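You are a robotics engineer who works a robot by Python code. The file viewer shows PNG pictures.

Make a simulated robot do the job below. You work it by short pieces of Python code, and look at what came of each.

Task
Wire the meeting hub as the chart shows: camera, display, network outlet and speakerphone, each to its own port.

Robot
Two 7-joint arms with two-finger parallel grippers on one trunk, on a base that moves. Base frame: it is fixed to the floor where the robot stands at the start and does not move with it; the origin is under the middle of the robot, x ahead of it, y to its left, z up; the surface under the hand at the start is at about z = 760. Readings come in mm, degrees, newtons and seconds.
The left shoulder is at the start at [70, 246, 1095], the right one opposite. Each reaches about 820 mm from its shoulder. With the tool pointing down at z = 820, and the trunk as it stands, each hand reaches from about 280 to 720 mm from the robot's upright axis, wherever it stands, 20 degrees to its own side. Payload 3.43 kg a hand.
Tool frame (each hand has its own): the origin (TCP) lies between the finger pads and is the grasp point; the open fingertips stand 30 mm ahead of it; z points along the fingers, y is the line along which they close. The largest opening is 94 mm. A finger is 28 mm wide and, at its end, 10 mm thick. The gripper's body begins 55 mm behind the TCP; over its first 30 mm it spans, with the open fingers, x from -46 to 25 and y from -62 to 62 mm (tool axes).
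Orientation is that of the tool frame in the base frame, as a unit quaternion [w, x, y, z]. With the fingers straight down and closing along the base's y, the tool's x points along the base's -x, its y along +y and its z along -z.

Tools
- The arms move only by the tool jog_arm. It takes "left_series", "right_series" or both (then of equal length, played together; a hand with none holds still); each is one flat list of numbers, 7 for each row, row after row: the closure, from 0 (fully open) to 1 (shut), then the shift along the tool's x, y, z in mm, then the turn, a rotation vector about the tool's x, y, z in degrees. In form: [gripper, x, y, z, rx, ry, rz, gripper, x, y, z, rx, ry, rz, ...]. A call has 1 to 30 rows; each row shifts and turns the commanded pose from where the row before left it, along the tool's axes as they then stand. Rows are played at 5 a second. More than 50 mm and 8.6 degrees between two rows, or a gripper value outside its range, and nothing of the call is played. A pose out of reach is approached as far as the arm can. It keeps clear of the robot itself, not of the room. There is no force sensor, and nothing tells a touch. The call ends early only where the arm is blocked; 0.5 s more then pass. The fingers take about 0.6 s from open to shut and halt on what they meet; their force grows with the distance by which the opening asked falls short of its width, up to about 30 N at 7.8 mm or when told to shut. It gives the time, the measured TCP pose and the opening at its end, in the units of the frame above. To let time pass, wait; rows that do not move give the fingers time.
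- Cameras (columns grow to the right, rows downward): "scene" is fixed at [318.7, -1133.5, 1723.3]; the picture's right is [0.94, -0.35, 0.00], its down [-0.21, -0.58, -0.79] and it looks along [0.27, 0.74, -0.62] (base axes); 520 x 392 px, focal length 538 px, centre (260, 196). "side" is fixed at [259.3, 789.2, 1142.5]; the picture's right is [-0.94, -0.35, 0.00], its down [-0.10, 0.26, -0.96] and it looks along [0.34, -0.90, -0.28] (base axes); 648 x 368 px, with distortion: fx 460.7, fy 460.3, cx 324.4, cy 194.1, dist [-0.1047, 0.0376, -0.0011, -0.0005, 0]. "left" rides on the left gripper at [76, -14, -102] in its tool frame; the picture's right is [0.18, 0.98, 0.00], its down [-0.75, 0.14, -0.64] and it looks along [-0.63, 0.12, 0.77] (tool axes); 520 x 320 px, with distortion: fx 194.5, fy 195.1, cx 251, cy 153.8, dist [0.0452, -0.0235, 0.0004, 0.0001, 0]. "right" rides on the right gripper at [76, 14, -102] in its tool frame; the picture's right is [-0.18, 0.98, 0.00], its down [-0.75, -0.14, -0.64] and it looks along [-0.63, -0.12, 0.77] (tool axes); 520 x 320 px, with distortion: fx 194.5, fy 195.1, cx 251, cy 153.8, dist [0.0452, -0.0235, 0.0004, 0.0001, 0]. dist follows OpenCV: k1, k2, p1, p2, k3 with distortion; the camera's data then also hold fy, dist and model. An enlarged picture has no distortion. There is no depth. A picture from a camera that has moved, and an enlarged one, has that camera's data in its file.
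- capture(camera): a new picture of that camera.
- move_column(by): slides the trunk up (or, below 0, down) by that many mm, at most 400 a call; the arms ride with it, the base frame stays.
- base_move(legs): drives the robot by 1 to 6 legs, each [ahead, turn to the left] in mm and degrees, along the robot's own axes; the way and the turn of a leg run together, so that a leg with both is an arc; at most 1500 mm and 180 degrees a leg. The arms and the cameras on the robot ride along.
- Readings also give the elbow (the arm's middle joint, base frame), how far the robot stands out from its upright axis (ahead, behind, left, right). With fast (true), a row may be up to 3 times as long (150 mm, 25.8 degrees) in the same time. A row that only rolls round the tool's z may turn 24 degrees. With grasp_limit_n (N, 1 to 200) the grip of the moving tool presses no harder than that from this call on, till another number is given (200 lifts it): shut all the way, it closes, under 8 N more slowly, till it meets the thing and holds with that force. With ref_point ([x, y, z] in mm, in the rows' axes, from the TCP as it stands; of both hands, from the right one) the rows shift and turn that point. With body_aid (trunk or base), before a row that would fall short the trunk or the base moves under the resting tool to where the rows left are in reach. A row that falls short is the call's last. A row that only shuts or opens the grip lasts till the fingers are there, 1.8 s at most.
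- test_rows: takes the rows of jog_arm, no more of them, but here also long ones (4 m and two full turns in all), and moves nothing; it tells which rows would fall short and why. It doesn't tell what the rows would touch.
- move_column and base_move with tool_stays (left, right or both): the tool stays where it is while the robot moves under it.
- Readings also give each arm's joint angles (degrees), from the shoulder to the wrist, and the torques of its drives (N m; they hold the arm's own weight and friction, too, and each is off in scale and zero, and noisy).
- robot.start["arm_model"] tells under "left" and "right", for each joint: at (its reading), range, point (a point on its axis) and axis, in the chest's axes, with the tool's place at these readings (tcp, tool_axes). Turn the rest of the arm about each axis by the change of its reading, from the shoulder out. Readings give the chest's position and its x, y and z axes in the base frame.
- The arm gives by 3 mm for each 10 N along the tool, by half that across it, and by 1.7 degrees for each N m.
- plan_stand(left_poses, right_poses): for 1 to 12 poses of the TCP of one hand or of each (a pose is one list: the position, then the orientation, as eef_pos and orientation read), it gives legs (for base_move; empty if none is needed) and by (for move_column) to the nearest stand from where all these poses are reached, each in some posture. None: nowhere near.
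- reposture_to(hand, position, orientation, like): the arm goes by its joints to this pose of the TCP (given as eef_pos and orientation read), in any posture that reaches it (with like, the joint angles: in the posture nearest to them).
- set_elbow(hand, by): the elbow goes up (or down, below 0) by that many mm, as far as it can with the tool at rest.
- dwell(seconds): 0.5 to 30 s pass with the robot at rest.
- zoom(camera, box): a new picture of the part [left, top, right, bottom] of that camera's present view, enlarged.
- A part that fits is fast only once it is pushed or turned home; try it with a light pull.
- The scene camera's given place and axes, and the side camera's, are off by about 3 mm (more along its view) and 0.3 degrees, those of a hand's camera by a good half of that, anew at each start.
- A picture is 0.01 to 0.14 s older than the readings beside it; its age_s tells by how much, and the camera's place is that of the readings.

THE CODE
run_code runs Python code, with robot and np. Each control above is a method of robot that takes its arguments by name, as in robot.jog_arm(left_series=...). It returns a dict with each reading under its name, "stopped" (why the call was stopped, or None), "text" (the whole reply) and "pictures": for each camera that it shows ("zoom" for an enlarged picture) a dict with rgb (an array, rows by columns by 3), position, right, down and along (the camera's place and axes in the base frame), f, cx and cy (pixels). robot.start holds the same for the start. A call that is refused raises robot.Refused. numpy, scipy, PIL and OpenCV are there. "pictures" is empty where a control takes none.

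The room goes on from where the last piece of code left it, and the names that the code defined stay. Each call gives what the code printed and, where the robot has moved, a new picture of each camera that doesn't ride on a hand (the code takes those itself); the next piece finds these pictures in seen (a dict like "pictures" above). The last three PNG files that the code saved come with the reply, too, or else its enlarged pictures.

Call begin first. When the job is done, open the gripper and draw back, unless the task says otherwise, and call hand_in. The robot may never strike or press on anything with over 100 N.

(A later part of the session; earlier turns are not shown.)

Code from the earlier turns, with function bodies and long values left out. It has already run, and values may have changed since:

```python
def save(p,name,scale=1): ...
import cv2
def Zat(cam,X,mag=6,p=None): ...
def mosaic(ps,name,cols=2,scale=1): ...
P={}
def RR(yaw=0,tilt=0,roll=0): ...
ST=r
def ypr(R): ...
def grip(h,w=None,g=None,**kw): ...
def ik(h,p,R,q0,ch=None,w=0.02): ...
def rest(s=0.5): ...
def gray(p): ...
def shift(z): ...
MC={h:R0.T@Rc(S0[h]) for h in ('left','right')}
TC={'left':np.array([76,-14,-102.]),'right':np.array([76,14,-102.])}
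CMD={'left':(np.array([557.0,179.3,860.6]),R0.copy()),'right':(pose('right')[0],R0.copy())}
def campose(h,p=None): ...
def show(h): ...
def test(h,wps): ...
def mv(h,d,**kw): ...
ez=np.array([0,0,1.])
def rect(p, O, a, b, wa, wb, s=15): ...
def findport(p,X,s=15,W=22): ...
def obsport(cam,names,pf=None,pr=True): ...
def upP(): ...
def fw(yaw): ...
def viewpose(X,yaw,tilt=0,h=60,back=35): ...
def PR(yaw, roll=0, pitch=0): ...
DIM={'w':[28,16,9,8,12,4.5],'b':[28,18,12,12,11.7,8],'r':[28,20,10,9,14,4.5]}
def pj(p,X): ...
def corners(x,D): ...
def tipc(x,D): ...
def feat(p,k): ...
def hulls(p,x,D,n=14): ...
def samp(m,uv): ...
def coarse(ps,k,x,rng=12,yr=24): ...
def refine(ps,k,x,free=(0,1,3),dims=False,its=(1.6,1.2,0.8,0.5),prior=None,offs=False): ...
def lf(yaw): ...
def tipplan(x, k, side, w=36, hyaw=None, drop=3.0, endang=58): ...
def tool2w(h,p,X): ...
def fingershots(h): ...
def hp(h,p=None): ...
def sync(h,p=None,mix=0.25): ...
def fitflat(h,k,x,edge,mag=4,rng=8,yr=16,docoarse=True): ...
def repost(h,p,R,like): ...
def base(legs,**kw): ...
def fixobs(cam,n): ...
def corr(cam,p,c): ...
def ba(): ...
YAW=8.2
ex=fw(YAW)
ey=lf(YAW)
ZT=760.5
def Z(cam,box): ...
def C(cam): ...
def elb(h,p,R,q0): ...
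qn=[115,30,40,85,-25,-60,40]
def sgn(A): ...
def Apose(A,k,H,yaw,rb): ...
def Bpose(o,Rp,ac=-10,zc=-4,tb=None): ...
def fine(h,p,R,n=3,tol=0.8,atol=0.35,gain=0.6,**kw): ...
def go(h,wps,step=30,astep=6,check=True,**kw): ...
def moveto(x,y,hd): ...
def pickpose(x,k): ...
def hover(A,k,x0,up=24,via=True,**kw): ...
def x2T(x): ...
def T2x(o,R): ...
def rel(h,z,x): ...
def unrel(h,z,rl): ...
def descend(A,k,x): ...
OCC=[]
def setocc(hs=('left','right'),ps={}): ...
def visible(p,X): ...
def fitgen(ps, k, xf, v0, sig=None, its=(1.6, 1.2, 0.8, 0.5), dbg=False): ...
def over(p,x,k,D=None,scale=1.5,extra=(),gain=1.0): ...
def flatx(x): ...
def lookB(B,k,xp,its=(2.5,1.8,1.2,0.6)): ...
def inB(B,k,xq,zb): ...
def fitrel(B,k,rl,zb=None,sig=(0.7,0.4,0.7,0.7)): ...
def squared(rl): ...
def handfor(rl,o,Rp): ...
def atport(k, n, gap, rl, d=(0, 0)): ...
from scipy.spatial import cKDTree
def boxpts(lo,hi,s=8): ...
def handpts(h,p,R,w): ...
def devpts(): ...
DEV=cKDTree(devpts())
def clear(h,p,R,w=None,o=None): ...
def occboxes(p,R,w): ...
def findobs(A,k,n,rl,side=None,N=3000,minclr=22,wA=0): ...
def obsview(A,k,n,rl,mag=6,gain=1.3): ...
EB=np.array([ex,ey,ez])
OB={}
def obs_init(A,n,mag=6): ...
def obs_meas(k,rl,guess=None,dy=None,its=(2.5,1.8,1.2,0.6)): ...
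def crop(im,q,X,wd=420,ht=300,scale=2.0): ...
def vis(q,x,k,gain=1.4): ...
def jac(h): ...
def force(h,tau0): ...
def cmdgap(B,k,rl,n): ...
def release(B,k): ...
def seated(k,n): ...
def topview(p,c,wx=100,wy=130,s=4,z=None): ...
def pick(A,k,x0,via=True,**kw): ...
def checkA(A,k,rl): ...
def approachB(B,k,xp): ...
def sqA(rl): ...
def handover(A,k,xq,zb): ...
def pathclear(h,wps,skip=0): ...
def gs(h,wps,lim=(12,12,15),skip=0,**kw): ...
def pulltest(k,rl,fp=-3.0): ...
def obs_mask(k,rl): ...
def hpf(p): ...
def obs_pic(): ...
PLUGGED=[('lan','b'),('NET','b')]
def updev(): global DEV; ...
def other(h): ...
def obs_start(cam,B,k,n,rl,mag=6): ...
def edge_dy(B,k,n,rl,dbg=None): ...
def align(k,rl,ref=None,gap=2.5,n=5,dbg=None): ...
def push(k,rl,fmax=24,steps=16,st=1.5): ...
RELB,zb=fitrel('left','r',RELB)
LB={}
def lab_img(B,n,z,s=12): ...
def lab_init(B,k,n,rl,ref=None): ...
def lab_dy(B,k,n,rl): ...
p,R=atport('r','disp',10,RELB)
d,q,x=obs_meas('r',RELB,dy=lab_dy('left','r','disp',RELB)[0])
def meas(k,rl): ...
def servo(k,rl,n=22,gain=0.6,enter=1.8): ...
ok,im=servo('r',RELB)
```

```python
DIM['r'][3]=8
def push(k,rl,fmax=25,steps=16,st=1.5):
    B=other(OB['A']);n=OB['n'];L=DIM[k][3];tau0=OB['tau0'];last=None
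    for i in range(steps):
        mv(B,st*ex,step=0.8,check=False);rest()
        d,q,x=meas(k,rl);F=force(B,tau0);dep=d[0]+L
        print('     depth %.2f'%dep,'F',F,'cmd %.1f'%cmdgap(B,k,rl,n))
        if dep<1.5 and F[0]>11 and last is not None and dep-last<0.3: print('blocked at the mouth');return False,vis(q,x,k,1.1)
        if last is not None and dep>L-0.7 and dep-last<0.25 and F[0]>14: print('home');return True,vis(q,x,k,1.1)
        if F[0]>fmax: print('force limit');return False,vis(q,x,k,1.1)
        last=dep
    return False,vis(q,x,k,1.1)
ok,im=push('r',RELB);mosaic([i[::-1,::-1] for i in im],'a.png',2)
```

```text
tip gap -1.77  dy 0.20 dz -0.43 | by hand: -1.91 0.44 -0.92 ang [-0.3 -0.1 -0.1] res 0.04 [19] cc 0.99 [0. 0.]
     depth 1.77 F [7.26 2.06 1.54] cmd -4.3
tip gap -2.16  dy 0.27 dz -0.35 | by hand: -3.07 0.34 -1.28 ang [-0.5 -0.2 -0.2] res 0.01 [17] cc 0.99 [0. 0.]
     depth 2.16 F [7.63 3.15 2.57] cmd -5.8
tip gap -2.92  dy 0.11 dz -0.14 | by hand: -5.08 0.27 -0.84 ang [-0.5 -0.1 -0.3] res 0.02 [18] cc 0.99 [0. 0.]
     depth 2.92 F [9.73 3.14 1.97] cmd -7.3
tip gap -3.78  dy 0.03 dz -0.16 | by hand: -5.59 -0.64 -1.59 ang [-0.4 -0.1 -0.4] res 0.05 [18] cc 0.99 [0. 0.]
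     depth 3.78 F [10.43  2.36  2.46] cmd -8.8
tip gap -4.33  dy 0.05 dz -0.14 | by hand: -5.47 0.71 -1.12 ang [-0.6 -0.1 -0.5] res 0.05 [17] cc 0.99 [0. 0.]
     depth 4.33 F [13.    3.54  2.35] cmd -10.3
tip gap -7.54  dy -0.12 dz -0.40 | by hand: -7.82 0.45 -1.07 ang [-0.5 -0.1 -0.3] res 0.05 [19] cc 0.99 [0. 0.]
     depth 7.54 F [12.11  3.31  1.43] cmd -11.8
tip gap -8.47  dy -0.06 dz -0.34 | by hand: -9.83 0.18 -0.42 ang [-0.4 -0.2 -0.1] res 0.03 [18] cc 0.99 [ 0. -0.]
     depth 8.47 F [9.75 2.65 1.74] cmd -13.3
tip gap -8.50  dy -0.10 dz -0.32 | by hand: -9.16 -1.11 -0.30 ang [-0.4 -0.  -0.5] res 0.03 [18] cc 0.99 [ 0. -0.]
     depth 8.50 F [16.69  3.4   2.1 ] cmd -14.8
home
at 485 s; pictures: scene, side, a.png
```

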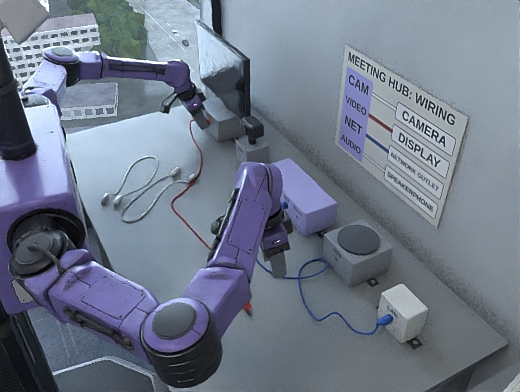

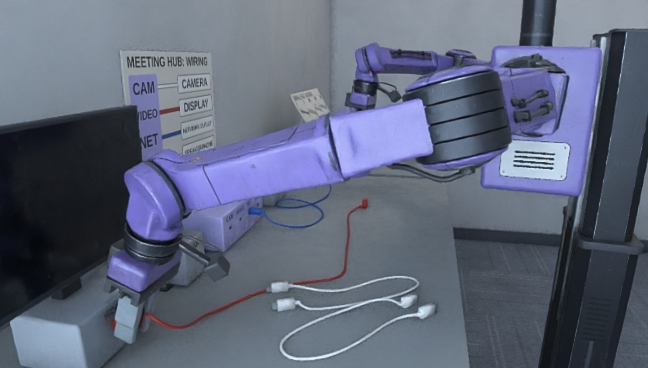

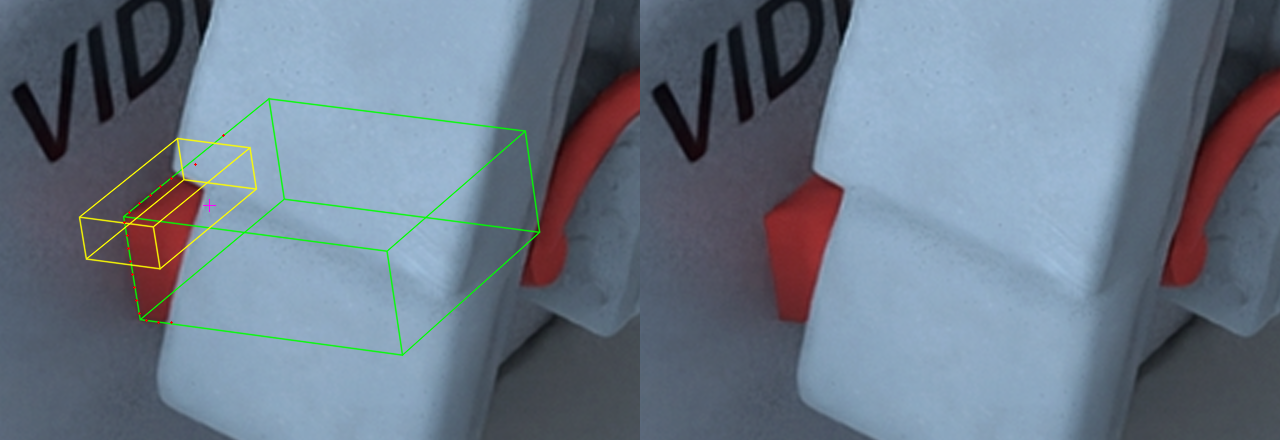

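```python
def pulltest(k,rl,fp=-2.5):
    B=other(OB['A']);L=DIM[k][3];F=force(B,OB['tau0']);d0=meas(k,rl)[0][0]
    mv(B,-max(F[0]-3,0)/3.3*ex,step=1.5,check=False);rest()
    for i in range(7):
        d,q,x=meas(k,rl);F=force(B,OB['tau0']);print('     pull: depth %.2f'%(d[0]+L),'F',F)
        if F[0]<fp or d[0]<d0-0.6: break
        mv(B,-1.0*ex,check=False);rest()
    mv(B,1.5*ex,check=False);rest();return d[0]>d0-0.6
held=pulltest('r',RELB);print(held)
if held:
    release('left','r');PLUGGED.append(('disp','r'))
    p,R=CMD['left'];go('left',[(p-30*ex+50*ez,R),(np.array([600,250,960.]),RR(0,10))]);updev()
    mosaic([i[::-1,::-1] for i in seated('r','disp')]+[Zat('side',[600,200,770],2.2)],'a.png',2)
```

```text
tip gap -8.54  dy -0.10 dz -0.31 | by hand: -9.16 -1.11 -0.30 ang [-0.4 -0.  -0.5] res 0.05 [18] cc 0.99 [ 0. -0.]
tip gap -8.51  dy -0.04 dz -0.32 | by hand: -9.99 -0.21 0.41 ang [-0.2 -0.2 -0. ] res 0.04 [18] cc 0.99 [ 0.  -0.1]
     pull: depth 8.51 F [5.55 0.8  1.25]
tip gap -8.54  dy -0.10 dz -0.36 | by hand: -9.96 -0.19 0.44 ang [-0.2 -0.2  0.1] res 0.04 [18] cc 0.99 [ 0. -0.]
     pull: depth 8.54 F [1.11 1.47 2.33]
tip gap -8.42  dy 0.06 dz -0.30 | by hand: -10.83 0.80 -1.45 ang [ 0. -0.  0.] res 0.05 [18] cc 0.99 [ 0. -0.]
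     pull: depth 8.42 F [-2.93 -1.56  3.64]
True
pos err [ 2.4  0.5 -5.9]
seat: dx 0.45 dz -0.24 pitch 0.5 0.05 [75]
at 495 s; pictures: scene, side, a.png
```

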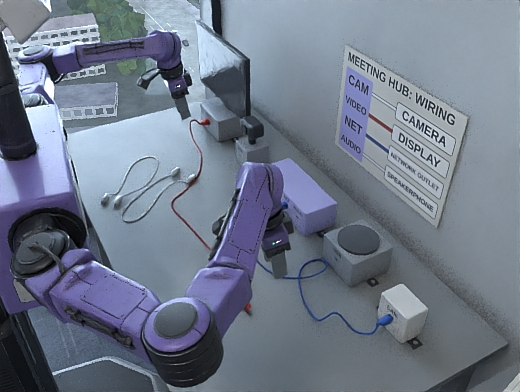

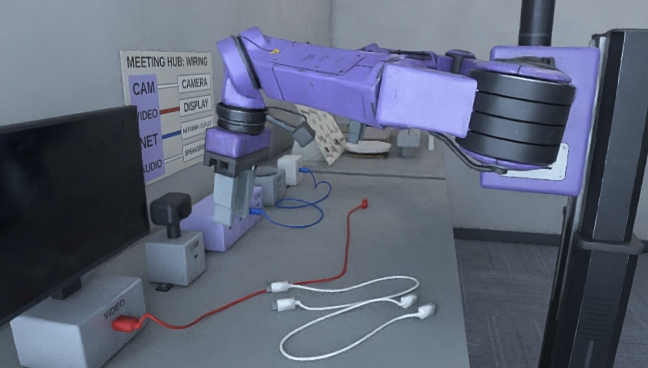

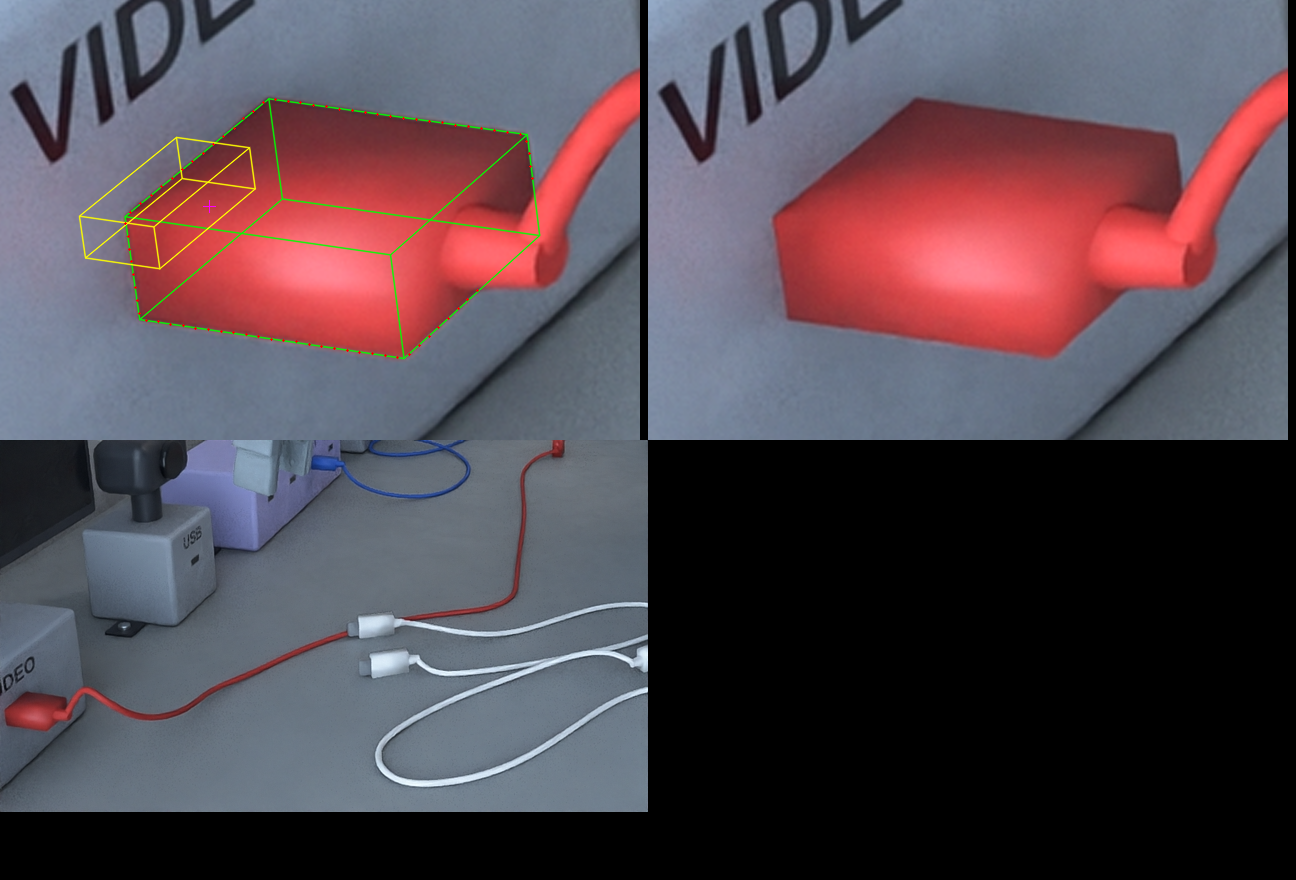

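```python
rl0=(np.array([-24.7,0,30]),RR(0,22).T)
for h in('left','right'):
    print(h,'VIDEO',elb(h,*atport('r','VIDEO',-14,rl0),qn),'CAM',elb(h,*atport('w','CAM',-14,rl0),qn),'camUSB',elb(h,*atport('w','camUSB',-14,rl0),qn))
    print(h,'R1',elb(h,*pickpose(np.array([581,-375,771,-84,90,0.]),'r'),qn))
print(ST['left_joint angles'],ST['right_joint angles'])
z=Zat('side',[581,-370,771],6);zz_=Zat('right',[581,-370,771],3)
x=coarse([zz_],'r',np.array([581,-375,771,-84,90,0.]),20,28);print(x)
mosaic([over(z,x,'r'),over(zz_,x,'r')],'a.png',2)
```

```text
left VIDEO (array([116.,  17.,  38.,  90., -73., -49.,  89.]), np.float64(0.0), 40) CAM (array([118.,  26.,  35.,  95., -77., -47.,  85.]), np.float64(0.0), 49) camUSB (array([114.,  58.,  44.,  99., -85., -57.,  67.]), np.float64(0.1), 45)
left R1 (array([ 79., -18.,  83.,  59., -68., -97.,  23.]), np.float64(0.0), 5)
right VIDEO (array([ 84., -15.,  80.,  45., -85., -80.,  81.]), np.float64(0.0), 8) CAM (array([ 78., -23.,  90.,  36., -95., -82.,  80.]), np.float64(16.5), 0) camUSB (array([  76.,  -23.,   90.,   48., -104.,  -76.,   89.]), np.float64(124.3), 0)
right R1 (array([136.,   2.,  11., 117., -19., -25., 121.]), np.float64(0.0), 25)
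[111.2, 89.7, 76.5, 110.4, -57.1, -106.1, 53.5] [105.7, 62.4, 81.8, 119.6, -56.6, -104.3, 90.4]
[ 592.05 -379.07  771.    -92.     90.      0.  ]
at 495 s; pictures: a.png
```

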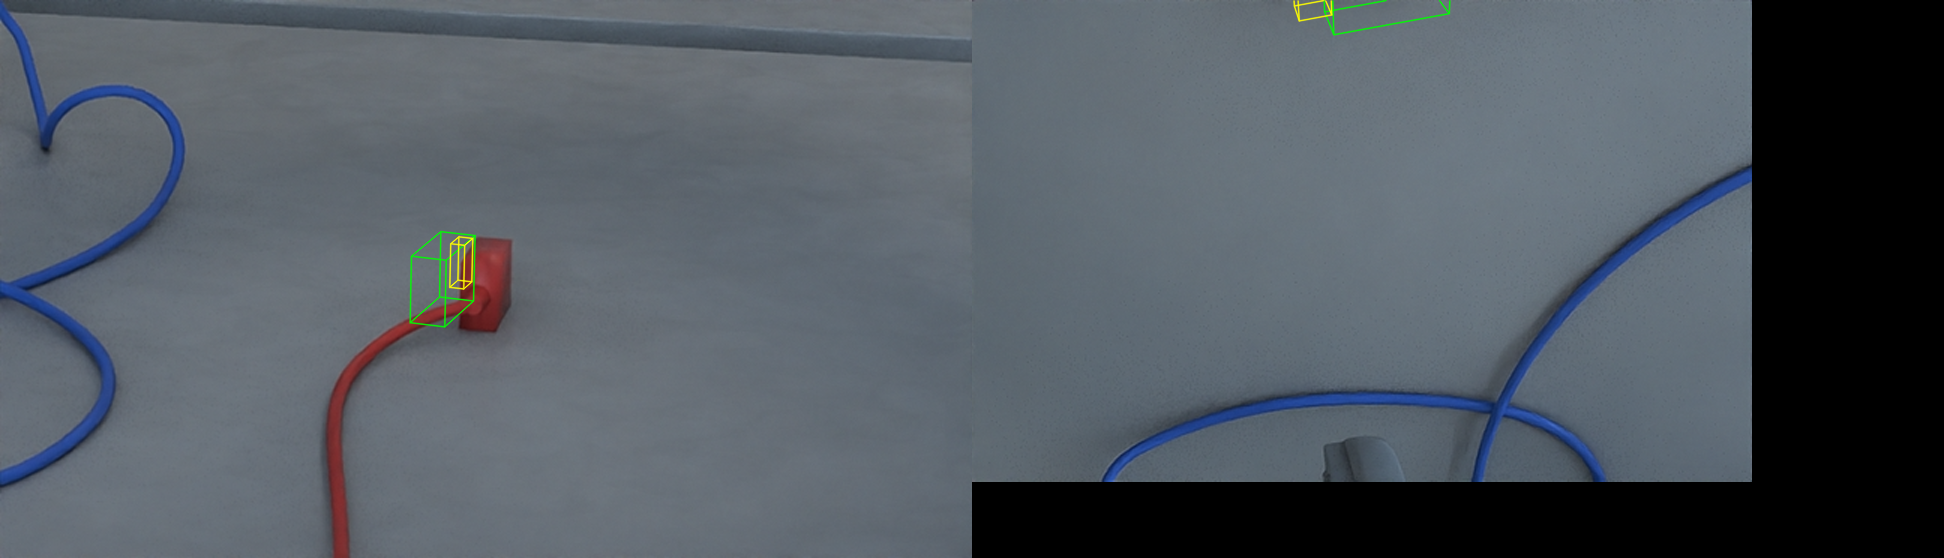

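```python
OCC.clear()
x0=np.array([578,-376,771,-84,90,0.])
RELA,ims=pick('right','r',x0,rng=12,yr=20);RELA=sqA(RELA)
H=np.array([665,-180,885.])
pA,RA=Apose('right','r',H,0,15)
gs('right',[(np.array([595,-310,870.]),RR(-60,0)),(np.array([640,-250,900.]),RR(-10,0,20)),(pA,RA)],step=20)
fine('right',pA,RA,n=1)
xp,im=checkA('right','r',RELA);ims.append(im);print(xp)
pB,RB=Bpose(*x2T(xp));print(pathclear('left',[(pB-80*RB[:,2],RB)]))
xq,zb=approachB('left','r',xp);ims.append(over(zb,xq,'r',gain=1.3))
mosaic(ims,'a.png',2)
```

```text
plug [ 580.25 -380.72  771.    -83.91   90.      0.  ] res 0.073
{'dev': 180, 'hand': 476, 'table': 2}
plug [ 580.87 -380.53  771.    -83.83   90.      0.  ] 0.05257205132713747 hand [ 579.28 -386.45  799.29] [-84.21  -0.18   0.27]
plug [ 580.2  -380.79  771.    -83.69   90.      0.  ] 0.042802663709394194 hand [ 581.12 -386.65  793.75] rel [ 6.03 -0.27 22.72]
width 10.2
[ 667.28 -179.68  885.18    0.22  -15.     -0.01]
[122.46  52.26 167.72]
seen by left offset [-0.58 -2.24 -1.42] res 0.055 [42]
at 523 s; pictures: scene, side, a.png
```

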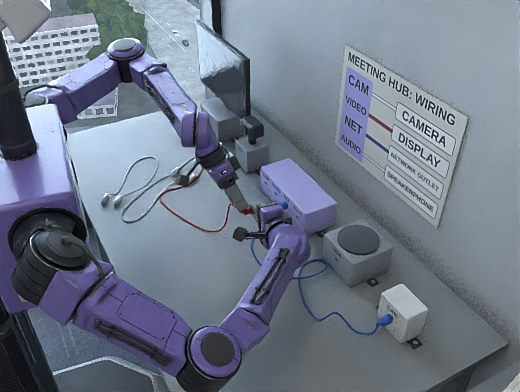

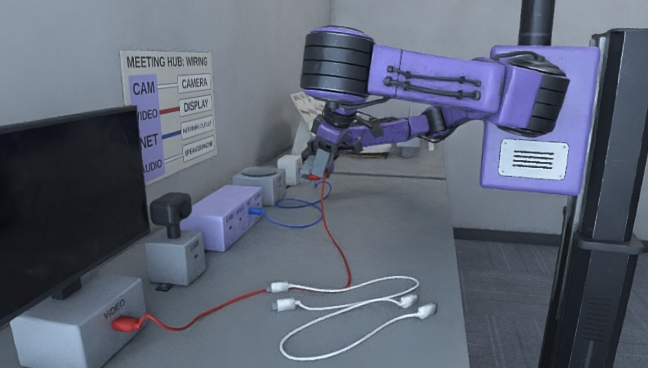

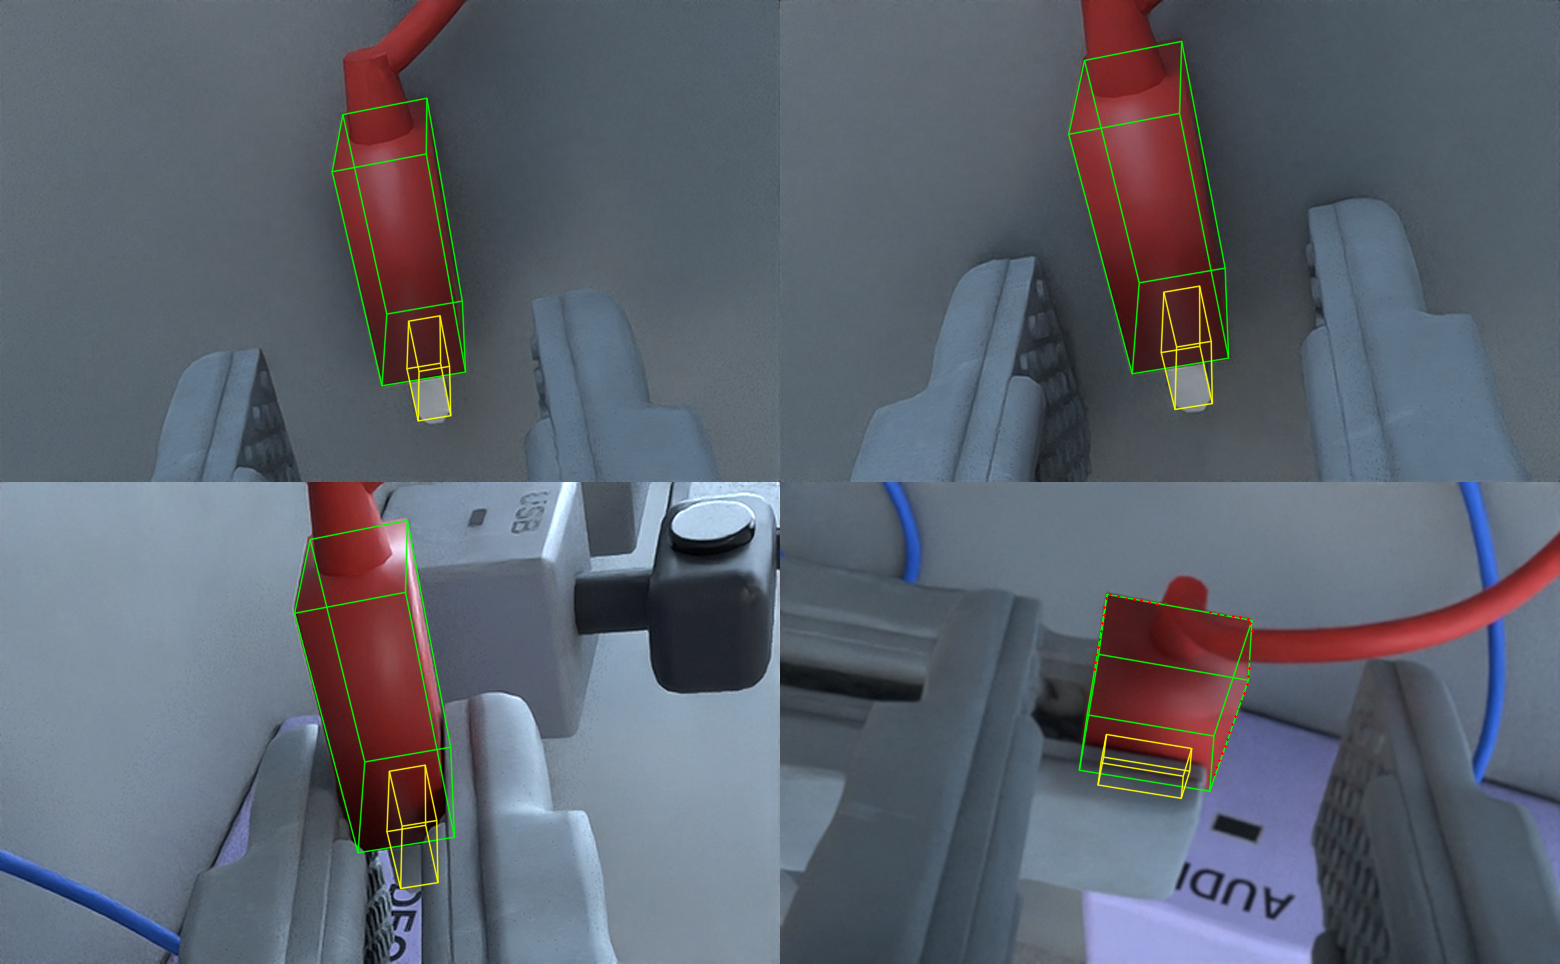

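```python
DIM['r'][3]=8.5
RELB,ims=handover('right','r',xq,zb)
_findobs=findobs
def findobs(A,k,n,rl,side=None,N=4000,minclr=20,wA=0,elr=(13,30)):
    B=other(A);side=side or sgn(A);pB,RB=atport(k,n,-DIM[k][3],rl);pB2,_=atport(k,n,30,rl)
    Y=np.vstack([handpts(B,pB,RB,40),handpts(B,pB2,RB,40),handpts(B,pB2+40*ez,RB,40)]);TY=cKDTree(Y)
    rs=np.random.RandomState(1);cand=[]
    T=np.array([P[n]+a*ex+b*ey+c*ez for a in(-22,0) for b in(-10,10) for c in(-7,7)]+[P[n]+b*ey+25*ez for b in(-15,15)])
    plg=[(P[m],EB.T,np.array([-40,-DIM[kk][1]/2-1,-DIM[kk][2]/2-1]),np.array([0,DIM[kk][1]/2+1,DIM[kk][2]/2+1])) for m,kk in PLUGGED]
    for i in range(N):
        az=rs.uniform(52,72);el=rs.uniform(*elr);d=rs.uniform(170,340)
        cp=P[n]+d*(np.cos(np.radians(el))*(-ex*np.cos(np.radians(az))+side*ey*np.sin(np.radians(az)))+np.sin(np.radians(el))*ez)
        R=RR(YAW-side*az+rs.uniform(-30,30),rs.uniform(25,62));p=cp-R@TC[A]
        c=(T-cp)@(R@MC[A])
        if np.abs(c[:,0]/c[:,2]).max()>0.8 or np.abs(c[:,1]/c[:,2]).max()>0.55: continue
        OCC[:]=occboxes(p,R,wA)+plg
        if not visible({'position':cp},T).all(): continue
        cand.append((d+2*abs(az-64)+2*abs(el-17),p,R,(az,el,d)))
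    OCC.clear();cand.sort(key=lambda c:c[0]);tries=0
    for c,p,R,inf in cand:
        X=handpts(A,p,R,wA)
        if X[:,2].min()<ZT+40 or DEV.query(X)[0].min()<minclr or TY.query(X)[0].min()<minclr: continue
        q,e,m=ik(A,p,R,np.array(ST[A+'_joint angles']));tries+=1
        if e<0.5 and m>14 and abs(q[5])>18 and q[3]>30:
            print('observer',p,ypr(R),'az,el,d',np.round(inf),q.round(0));return p,R
        if tries>150: break
    print('none')
po,Ro=findobs('right','r','VIDEO',RELB)
mosaic(ims,'a.png',2)
```

```text
seen by left offset [-0.37  0.98 -0.12] res 0.051 [27]
seen by left offset [ 0.7  -0.04 -0.6 ] res 0.043 [50]
corner in plug frame [-13.07   0.21  -4.44] angles [-0.04 21.57 -0.15]
Traceback (most recent call last):
  File "code70", line 3, in <module>
    RELB,ims=handover('right','r',xq,zb)
             ~~~~~~~~^^^^^^^^^^^^^^^^^^^
  File "code48", line 9, in handover
    assert -13<c[0]<-7.8 and abs(c[1])<2.5,c
           ^^^^^^^^^^^^^^^^^^^^^^^^^^^^^^^
AssertionError: [-13.07   0.21  -4.44]
at 527 s; pictures: scene, side, 1518_zoom.png, 1524_zoom.png
```

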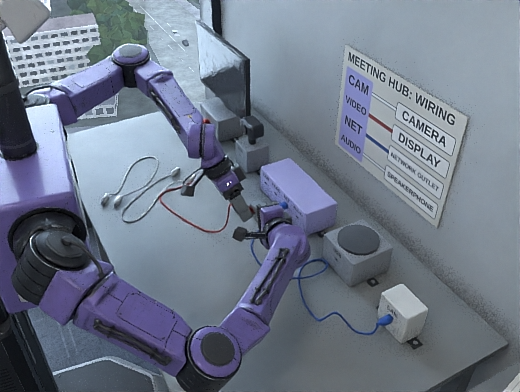

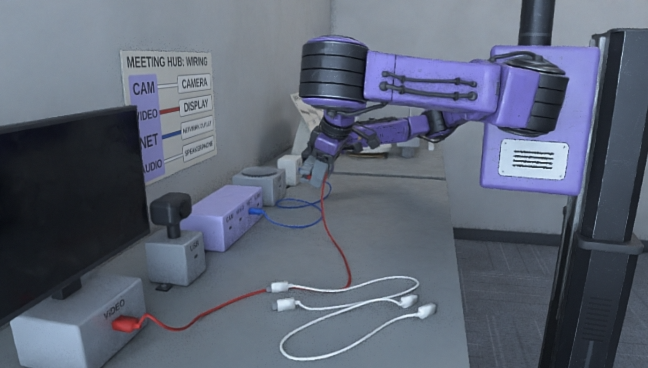

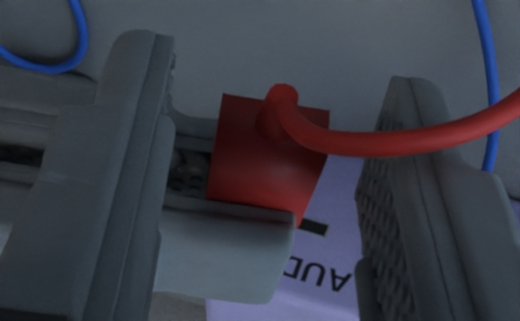

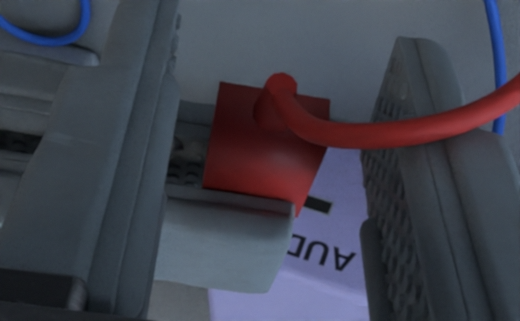

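```python
def closeB(A,k,xq,zb):
    B=other(A)
    for i in range(4):
        o,R=hp(B,zb);Rp=PR(*xq[3:]);c=Rp.T@(o+R@[-14,0,30]-xq[:3]);e=np.array([-10,0,-4])-c;print('corner',c)
        if abs(e[0])<1.5 and abs(e[1])<1.2 and abs(e[2])<1.8: break
        mv(B,Rp@e*0.7,step=3,check=False);rest();xq,zb=lookB(B,k,xq)
    ims=[over(zb,xq,k,gain=1.3)]
    assert -12.5<c[0]<-7.8 and abs(c[1])<2.5,c
    rl=rel(B,zb,xq)
    grip(B,DIM[k][1]+2);w=grip(B,g=1.0);print('width',w);assert abs(w-DIM[k][1]+1.1)<1.2
    rest();grip(A,40);rest()
    pA,RA=CMD[A];go(A,[(pA-45*RA[:,2]+8*ex,RA)],step=12);rest()
    rl,zb=fitrel(B,k,squared(rl));print(rl[0],ST[B+'_width']);ims.append(over(zb,unrel(B,zb,rl),k,gain=1.5))
    return rl,ims
def handover(A,k,xq,zb):
    xq,zb=inB(other(A),k,xq,zb);return closeB(A,k,xq,zb)
def findobs(A,k,n,rl,side=None,N=4000,minclr=20,wA=0,elr=(13,30)):
    B=other(A);side=side or sgn(A);pB,RB=atport(k,n,-DIM[k][3],rl);pB2,_=atport(k,n,30,rl)
    Y=np.vstack([handpts(B,pB,RB,40),handpts(B,pB2,RB,40),handpts(B,pB2+40*ez,RB,40)]);TY=cKDTree(Y)
    rs=np.random.RandomState(1);cand=[]
    T=np.array([P[n]+a*ex+b*ey+c*ez for a in(-22,0) for b in(-10,10) for c in(-7,7)]+[P[n]+b*ey+25*ez for b in(-15,15)])
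    plg=[(P[m],EB.T,np.array([-40,-DIM[kk][1]/2-1,-DIM[kk][2]/2-1]),np.array([0,DIM[kk][1]/2+1,DIM[kk][2]/2+1])) for m,kk in PLUGGED]
    for i in range(N):
        az=rs.uniform(52,72);el=rs.uniform(*elr);d=rs.uniform(170,340)
        cp=P[n]+d*(np.cos(np.radians(el))*(-ex*np.cos(np.radians(az))+side*ey*np.sin(np.radians(az)))+np.sin(np.radians(el))*ez)
        R=RR(YAW-side*az+rs.uniform(-30,30),rs.uniform(25,62));p=cp-R@TC[A]
        c=(T-cp)@(R@MC[A])
        if np.abs(c[:,0]/c[:,2]).max()>0.8 or np.abs(c[:,1]/c[:,2]).max()>0.55: continue
        OCC[:]=occboxes(p,R,wA)+plg
        if not visible({'position':cp},T).all(): continue
        cand.append((d+2*abs(az-64)+2*abs(el-17),p,R,(az,el,d)))
    OCC.clear();cand.sort(key=lambda c:c[0]);tries=0
    for c,p,R,inf in cand:
        X=handpts(A,p,R,wA)
        if X[:,2].min()<ZT+40 or DEV.query(X)[0].min()<minclr or TY.query(X)[0].min()<minclr: continue
        q,e,m=ik(A,p,R,np.array(ST[A+'_joint angles']));tries+=1
        if e<0.5 and m>14 and abs(q[5])>18 and q[3]>30:
            print('observer',p,ypr(R),'az,el,d',np.round(inf),q.round(0));return p,R
        if tries>150: break
    print('none')
xq,zb=lookB('left','r',xq)
RELB,ims=closeB('right','r',xq,zb)
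mosaic(ims,'a.png',2)
po,Ro=findobs('right','r','VIDEO',RELB)
```

```text
seen by left offset [ 0.32  0.97 -0.73] res 0.051 [51]
corner [-13.07   0.18  -4.44]
seen by left offset [ 1.38 -0.46  0.84] res 0.012 [43]
corner [-11.31  -0.65  -4.65]
width 20.1
rel change [-0.1  -0.    0.18  0.38] res 0.023 [28]
[-26.33  -0.    30.02] 20.1
observer [ 699.59 -167.07  836.8 ] [97.16 31.86  0.  ] az,el,d [ 63.  17. 258.] [ 92.  20.  72.  77. -42. -60. -38.]
at 533 s; pictures: scene, side, a.png
```

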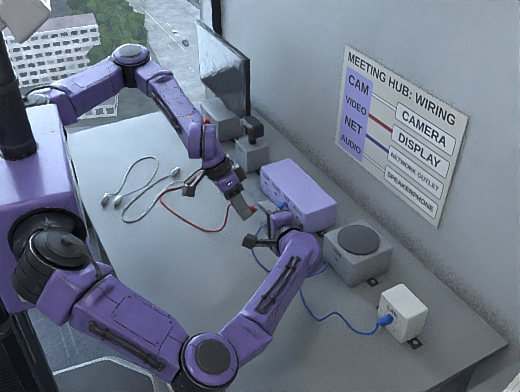

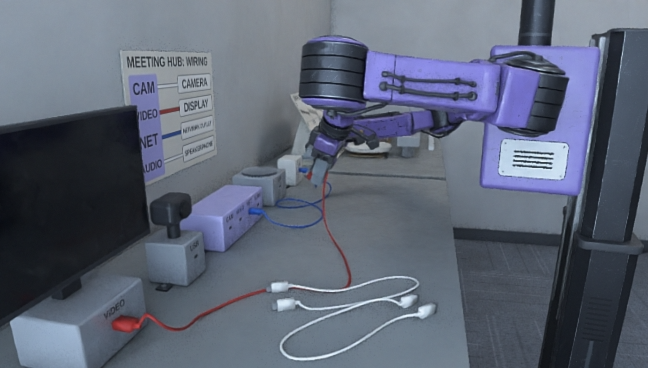

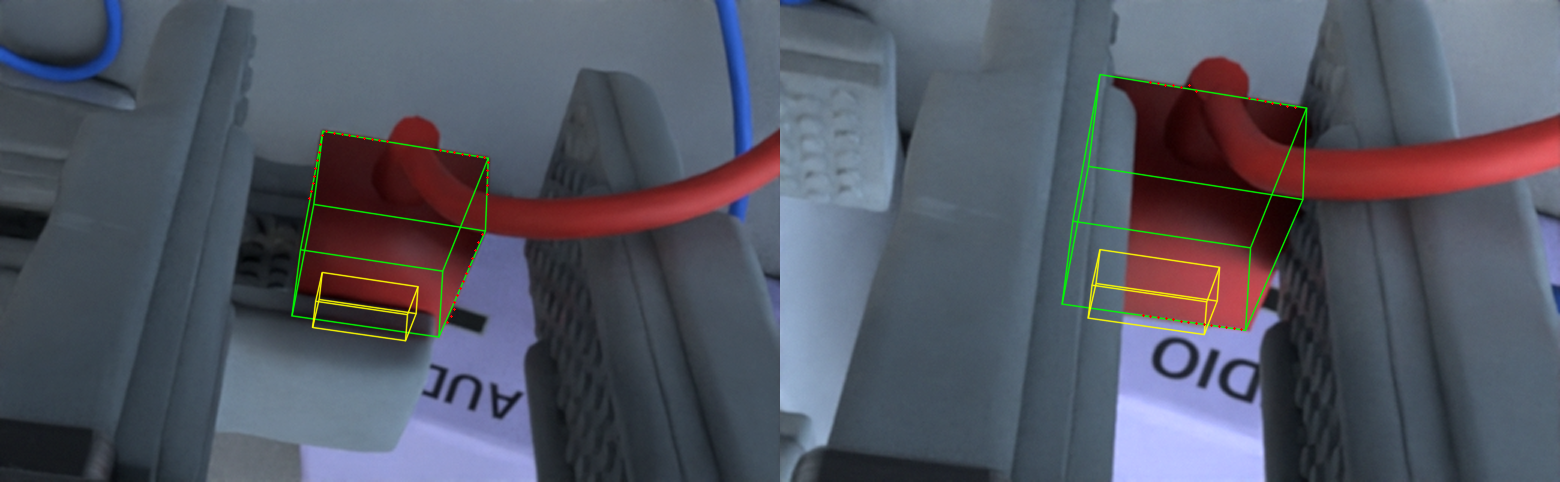

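```python
def stage(B,k,n,rl,po,Ro,viaB=(),viaA=(),gap=10,ref=None):
    A=other(B);grip(A,g=0.97)
    p,R=atport(k,n,gap,rl)
    gs(B,list(viaB)+[(p-35*ex+35*ez,R),(p-12*ex,R)],lim=(10,8,15),step=20)
    gs(A,list(viaA)+[(po+40*ez,Ro),(po,Ro)],step=25);rest();sync(A)
    fine(B,p,R,step=8)
    obs_start(A,B,k,n,rl)
    dbg=[];print('edge',edge_dy(B,k,n,rl,dbg))
    im=lab_init(B,k,n,rl,ref)
    d,q,x=meas(k,rl);return vis(q,x,k)+[im]+dbg
def lab_img(B,n,z,s=12):
    s_=1 if B=='left' else -1
    im=rect(z,P[n]+s_*ey*4+ez*18,s_*ey,ez,10,12,s).astype(np.float32)
    g=np.log(cv2.GaussianBlur(im.mean(2),(0,0),1.2)+5);return g,im
def lab_init(B,k,n,rl,ref=None):
    if ref:
        zr=Zat(B,P[ref],6);dd,_=findport(zr,P[ref]);off=ey@(dd['X']-P[ref])
    else: off=edge_dy(B,k,n,rl)[1]
    z=Zat(B,P[n]+16*ez,6);g,im=lab_img(B,n,z);s=12
    a0,a1=(7,14.5) if k=='r' else (9,15.5)
    LB.update(off=off,t=g[5*s:17*s,int(a0*s):int(a1*s)].copy(),o=(5*s,int(a0*s)));print('label ref: port off %.2f'%off)
    im=im.astype(np.uint8).copy();cv2.rectangle(im,(int(a0*s),5*s),(int(a1*s),17*s),(0,255,0));return im
def lab_dy(B,k,n,rl):
    z=Zat(B,P[n]+16*ez,6);g,im=lab_img(B,n,z);s_=1 if B=='left' else -1
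    r=cv2.matchTemplate(g,LB['t'],cv2.TM_CCOEFF_NORMED);j0,i0=LB['o'];R_=36
    w=r[j0-R_:j0+R_+1,i0-R_:i0+R_+1];j,i=np.unravel_index(w.argmax(),w.shape)
    off=LB['off']+s_*(i-R_)/12
    return ey@(unrel(B,z,rl)[:3]-P[n])-off,w.max()
ims=stage('left','r','VIDEO',RELB,po,Ro,viaB=[(CMD['left'][0]+50*ey,RR(5,22,-5))],viaA=[(np.array([675,-200,900.]),RR(45,15,35))])
mosaic(ims,'a.png',2)
```

```text
port seen off by [0.   1.01 1.13] size 15.2 x 5.8
edge (np.float64(0.1947801651163087), np.float64(0.3059294264099215))
label ref: port off 0.30
tip gap 12.60  dy 0.20 dz 1.18 | by hand: 9.96 0.50 0.08 ang [-0.2  0.1 -0.1] res 0.04 [33] cc 1.00 [0. 0.]
at 544 s; pictures: scene, side, a.png
```

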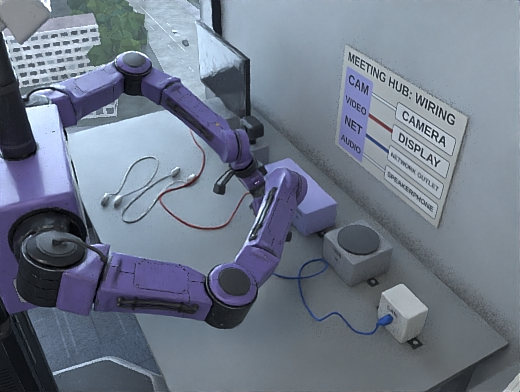

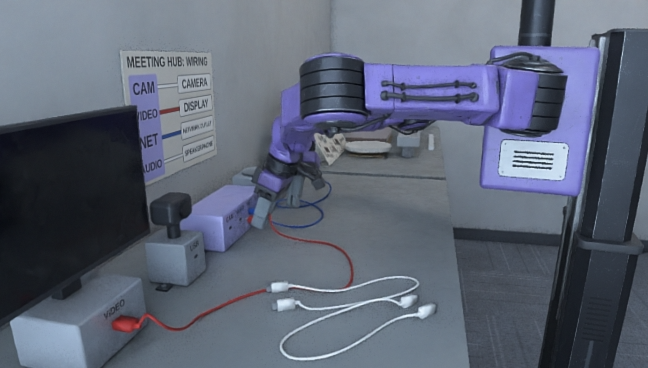

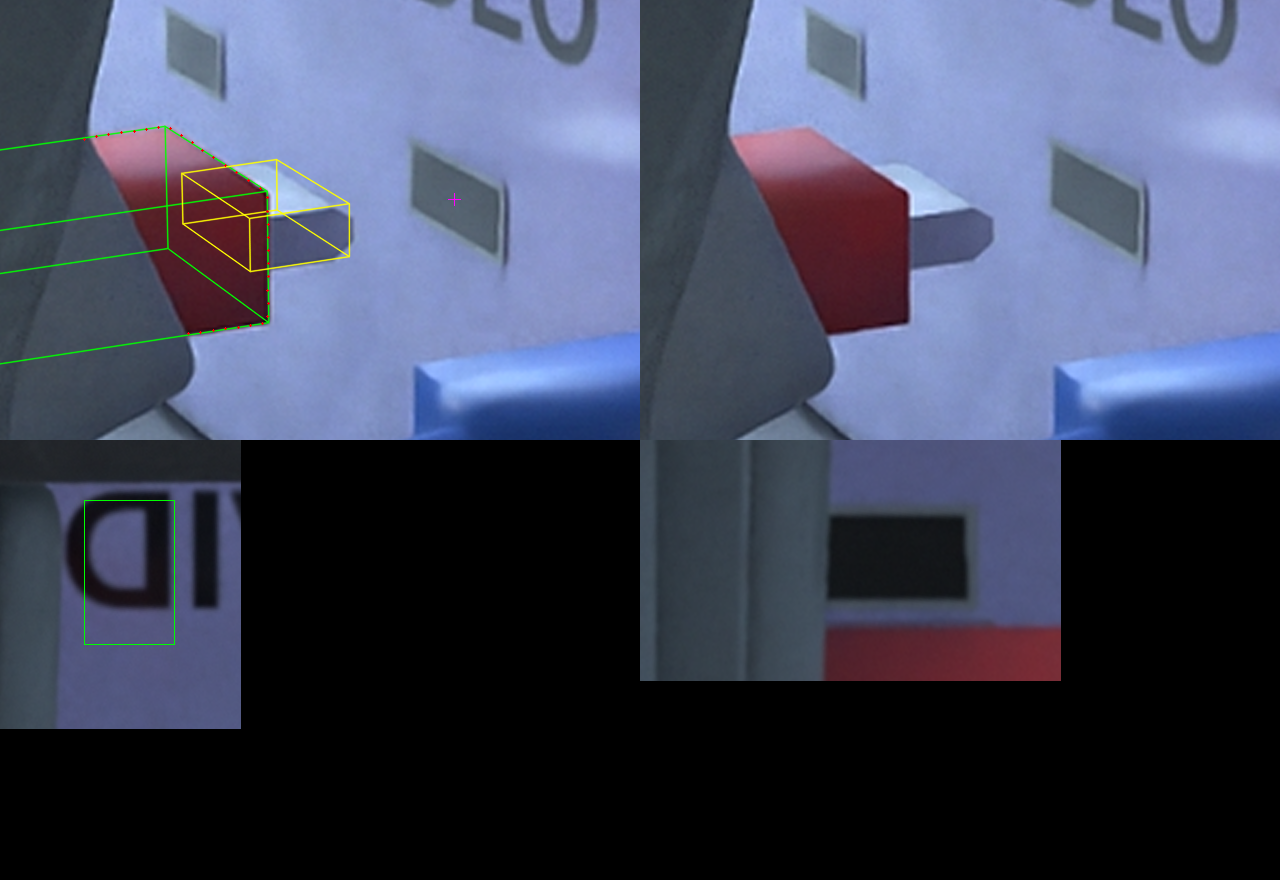

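```python
ok,ims=servo('r',RELB)
if ok:
    ok,im=push('r',RELB);ims+=im
mosaic(ims,'a.png',2)
```

```text
tip gap 12.60  dy 0.20 dz 1.20 | by hand: 9.96 0.50 0.08 ang [-0.2  0.1 -0.1] res 0.04 [33] cc 1.00 [ 0. -0.]
tip gap 10.07  dy 0.05 dz 0.74 | by hand: 7.51 -0.32 -0.20 ang [-0.3  0.  -0. ] res 0.04 [33] cc 0.99 [ 0.2 -0.3]
tip gap 7.90  dy -0.71 dz 0.34 | by hand: 5.52 -1.08 -1.09 ang [-0.3 -0.   0. ] res 0.04 [33] cc 0.99 [0.1 0. ]
tip gap 6.07  dy -0.18 dz 0.14 | by hand: 3.86 0.78 -0.60 ang [-0.4 -0.  -0.1] res 0.04 [34] cc 0.99 [ 0.1 -0. ]
tip gap 3.68  dy -0.31 dz 0.99 | by hand: 1.30 -0.60 0.17 ang [-0.3  0.  -0. ] res 0.05 [32] cc 0.99 [0.1 0.1]
tip gap 3.58  dy -0.41 dz -0.28 | by hand: 2.01 0.31 -1.27 ang [-0.4  0.  -0.1] res 0.05 [33] cc 0.99 [0.1 0. ]
tip gap 2.39  dy -0.03 dz 0.81 | by hand: -0.88 0.60 -0.44 ang [-0.4  0.  -0.1] res 0.06 [33] cc 0.99 [0.1 0.1]
tip gap 2.41  dy -0.27 dz -0.42 | by hand: 0.10 -1.72 -2.20 ang [-0.3  0.1 -0.1] res 0.05 [31] cc 0.99 [0.  0.1]
tip gap 1.21  dy 1.22 dz -0.68 | by hand: -0.14 0.85 -1.73 ang [-0.3  0.  -0.1] res 0.05 [32] cc 0.99 [-0.   0.1]
tip gap 0.74  dy -0.17 dz 0.31 | by hand: -1.20 0.13 -0.17 ang [-0.3  0.  -0.1] res 0.06 [31] cc 0.98 [-0.2 -0. ]
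tip gap 0.07  dy -0.41 dz 0.29 | by hand: -2.31 -1.20 -1.81 ang [-0.4  0.  -0.1] res 0.05 [31] cc 0.98 [-1.1 -0.7]
tip gap -0.62  dy -0.43 dz 0.39 | by hand: -2.48 -0.55 0.66 ang [-0.4 -0.  -0. ] res 0.05 [31] cc 0.98 [-1.  -1.1]
tip gap -1.53  dy -0.34 dz 0.33 | by hand: -4.00 0.12 0.13 ang [-0.3  0.1  0. ] res 0.06 [31] cc 0.95 [-3.3 -2.1]
tip gap -1.95  dy -0.39 dz 0.42 | by hand: -3.93 -0.59 -0.38 ang [-0.4  0.  -0. ] res 0.05 [32] cc 0.95 [-3.7 -3. ]
entered [ 5.27  0.74 -1.  ]
tip gap -2.94  dy -0.22 dz 0.37 | by hand: -5.75 -0.42 -0.22 ang [-0.4 -0.  -0.1] res 0.05 [32] cc 0.93 [-4.6 -3.7]
     depth 2.94 F [ 7.38 -0.51 -1.42] cmd -8.3
tip gap -3.31  dy -0.23 dz 0.33 | by hand: -6.16 -0.43 -0.16 ang [-0.4  0.  -0.2] res 0.05 [32] cc 0.94 [-5.2 -3.9]
     depth 3.31 F [ 9.51 -1.41 -2.47] cmd -9.8
tip gap -3.95  dy -0.41 dz 0.42 | by hand: -6.57 -0.70 -0.53 ang [-0.3  0.1 -0.6] res 0.05 [31] cc 0.93 [-6.  -4.7]
     depth 3.95 F [10.26 -0.8   0.84] cmd -11.3
tip gap -6.40  dy -0.60 dz 0.40 | by hand: -8.06 -0.05 -0.10 ang [-0.3 -0.  -0.3] res 0.05 [30] cc 0.91 [-5.1 -3.9]
     depth 6.40 F [10.32 -1.96 -2.49] cmd -12.8
tip gap -7.70  dy -0.50 dz 0.38 | by hand: -9.35 -0.62 -1.15 ang [-0.4  0.  -0.4] res 0.06 [31] cc 0.89 [-5.1 -4.2]
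     depth 7.70 F [ 9.24  0.37 -1.97] cmd -14.3
tip gap -8.29  dy -0.47 dz 0.42 | by hand: -10.11 -0.51 -0.73 ang [-0.4  0.  -0.4] res 0.06 [31] cc 0.88 [-5.9 -4.7]
     depth 8.29 F [ 9.9   0.54 -0.86] cmd -15.8
pos err [-5.78 -2.82  0.87]
tip gap -8.34  dy -0.50 dz 0.36 | by hand: -9.99 -1.21 0.14 ang [-0.2  0.1 -0.5] res 0.05 [29] cc 0.88 [-8.3 -6.3]
     depth 8.34 F [13.53 -0.64 -1.  ] cmd -17.3
pos err [-7.17 -2.93  1.07]
tip gap -8.40  dy -0.42 dz 0.46 | by hand: -10.89 -0.04 -1.69 ang [-0.4 -0.1 -0.8] res 0.07 [31] cc 0.86 [-8.6 -7.5]
     depth 8.40 F [18.96  0.34  0.5 ] cmd -18.8
home
at 568 s; pictures: scene, side, a.png
```

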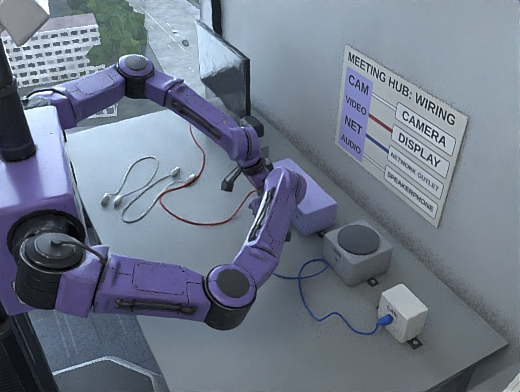

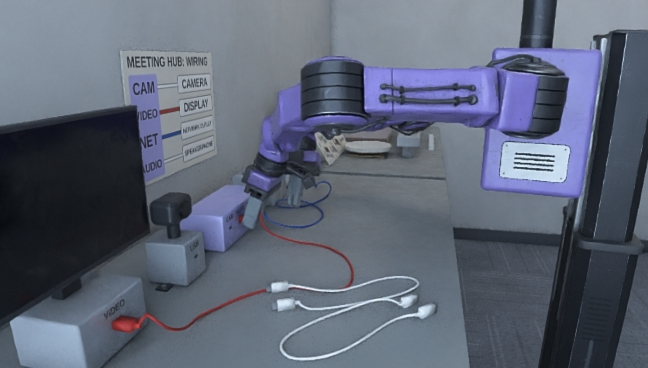

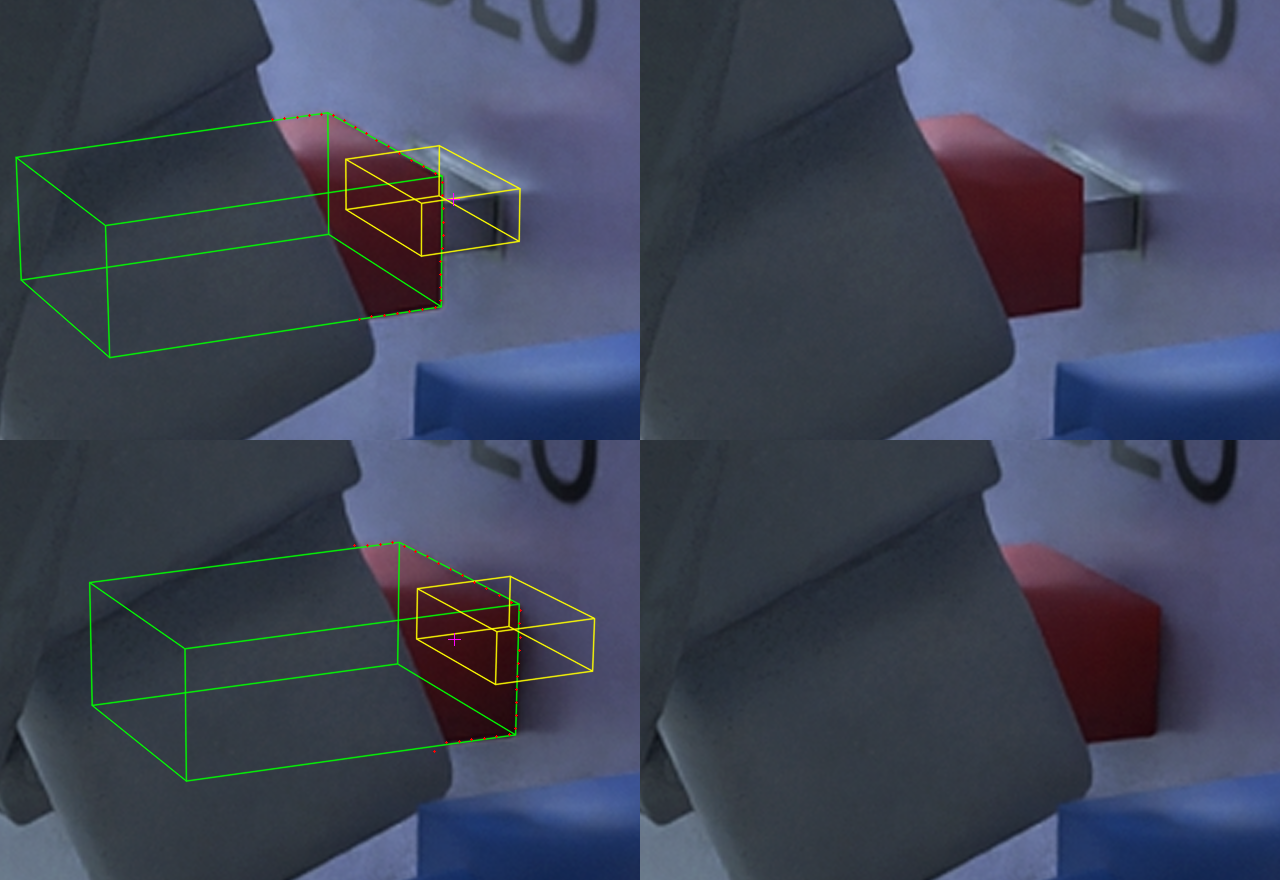

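```python
held=pulltest('r',RELB);print(held);assert held
release('left','r');PLUGGED.append(('VIDEO','r'));ims=seated('r','VIDEO')
p,R=CMD['left'];go('left',[(p-40*ex+50*ez,R)]);updev()
p,R=CMD['right'];gs('right',[(p+70*ez-30*ey,R),(np.array([620,-350,960.]),RR(10,10))],lim=(8,10,15))
grip('left',g=0);gs('left',[(np.array([520,200,1000.]),RR(0,-10))]);rest();sync('left')
pf=C('left');z=Zat('left',[480,200,765],1.0,pf) if False else pf
mosaic(ims,'a.png',2)
mosaic([topview(Z('scene',[85,130,275,273]),[490,150],220,260,s=2.5)],'b.png',1)
save(Z('side',[200,220,460,368]),'c.png',2)
```

```text
tip gap -8.40  dy -0.42 dz 0.46 | by hand: -10.89 -0.04 -1.69 ang [-0.4 -0.1 -0.8] res 0.06 [30] cc 0.86 [-8.6 -7.5]
tip gap -8.47  dy -0.43 dz 0.29 | by hand: -10.42 -0.21 -1.82 ang [-0.3  0.  -0.1] res 0.05 [31] cc 0.87 [-4.3 -3.6]
     pull: depth 8.47 F [ 6.31  1.48 -2.17]
tip gap -8.48  dy -0.41 dz 0.26 | by hand: -10.43 -0.20 -1.80 ang [-0.3  0.  -0.1] res 0.05 [30] cc 0.86 [-2.2 -2.4]
     pull: depth 8.48 F [ 3.64  0.81 -1.33]
tip gap -8.47  dy -0.44 dz 0.27 | by hand: -10.39 -0.14 -1.82 ang [-0.4  0.   0. ] res 0.05 [31] cc 0.88 [-0.9 -1.2]
     pull: depth 8.47 F [ 0.97  3.02 -0.49]
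tip gap -8.44  dy -0.48 dz 0.29 | by hand: -10.40 -0.18 -1.80 ang [-0.4 -0.   0. ] res 0.03 [30] cc 0.87 [-1.1 -1.2]
     pull: depth 8.44 F [ 2.42  1.89 -1.84]
tip gap -8.49  dy -0.42 dz 0.19 | by hand: -10.35 -0.38 -0.31 ang [-0.4 -0.   0.3] res 0.04 [30] cc 0.89 [0.6 0.2]
     pull: depth 8.49 F [-2.69  2.96 -1.87]
True
seat: dx 0.17 dz 0.05 pitch -0.4 0.05 [81]
at 588 s; pictures: scene, side, a.png, b.png, c.png
```

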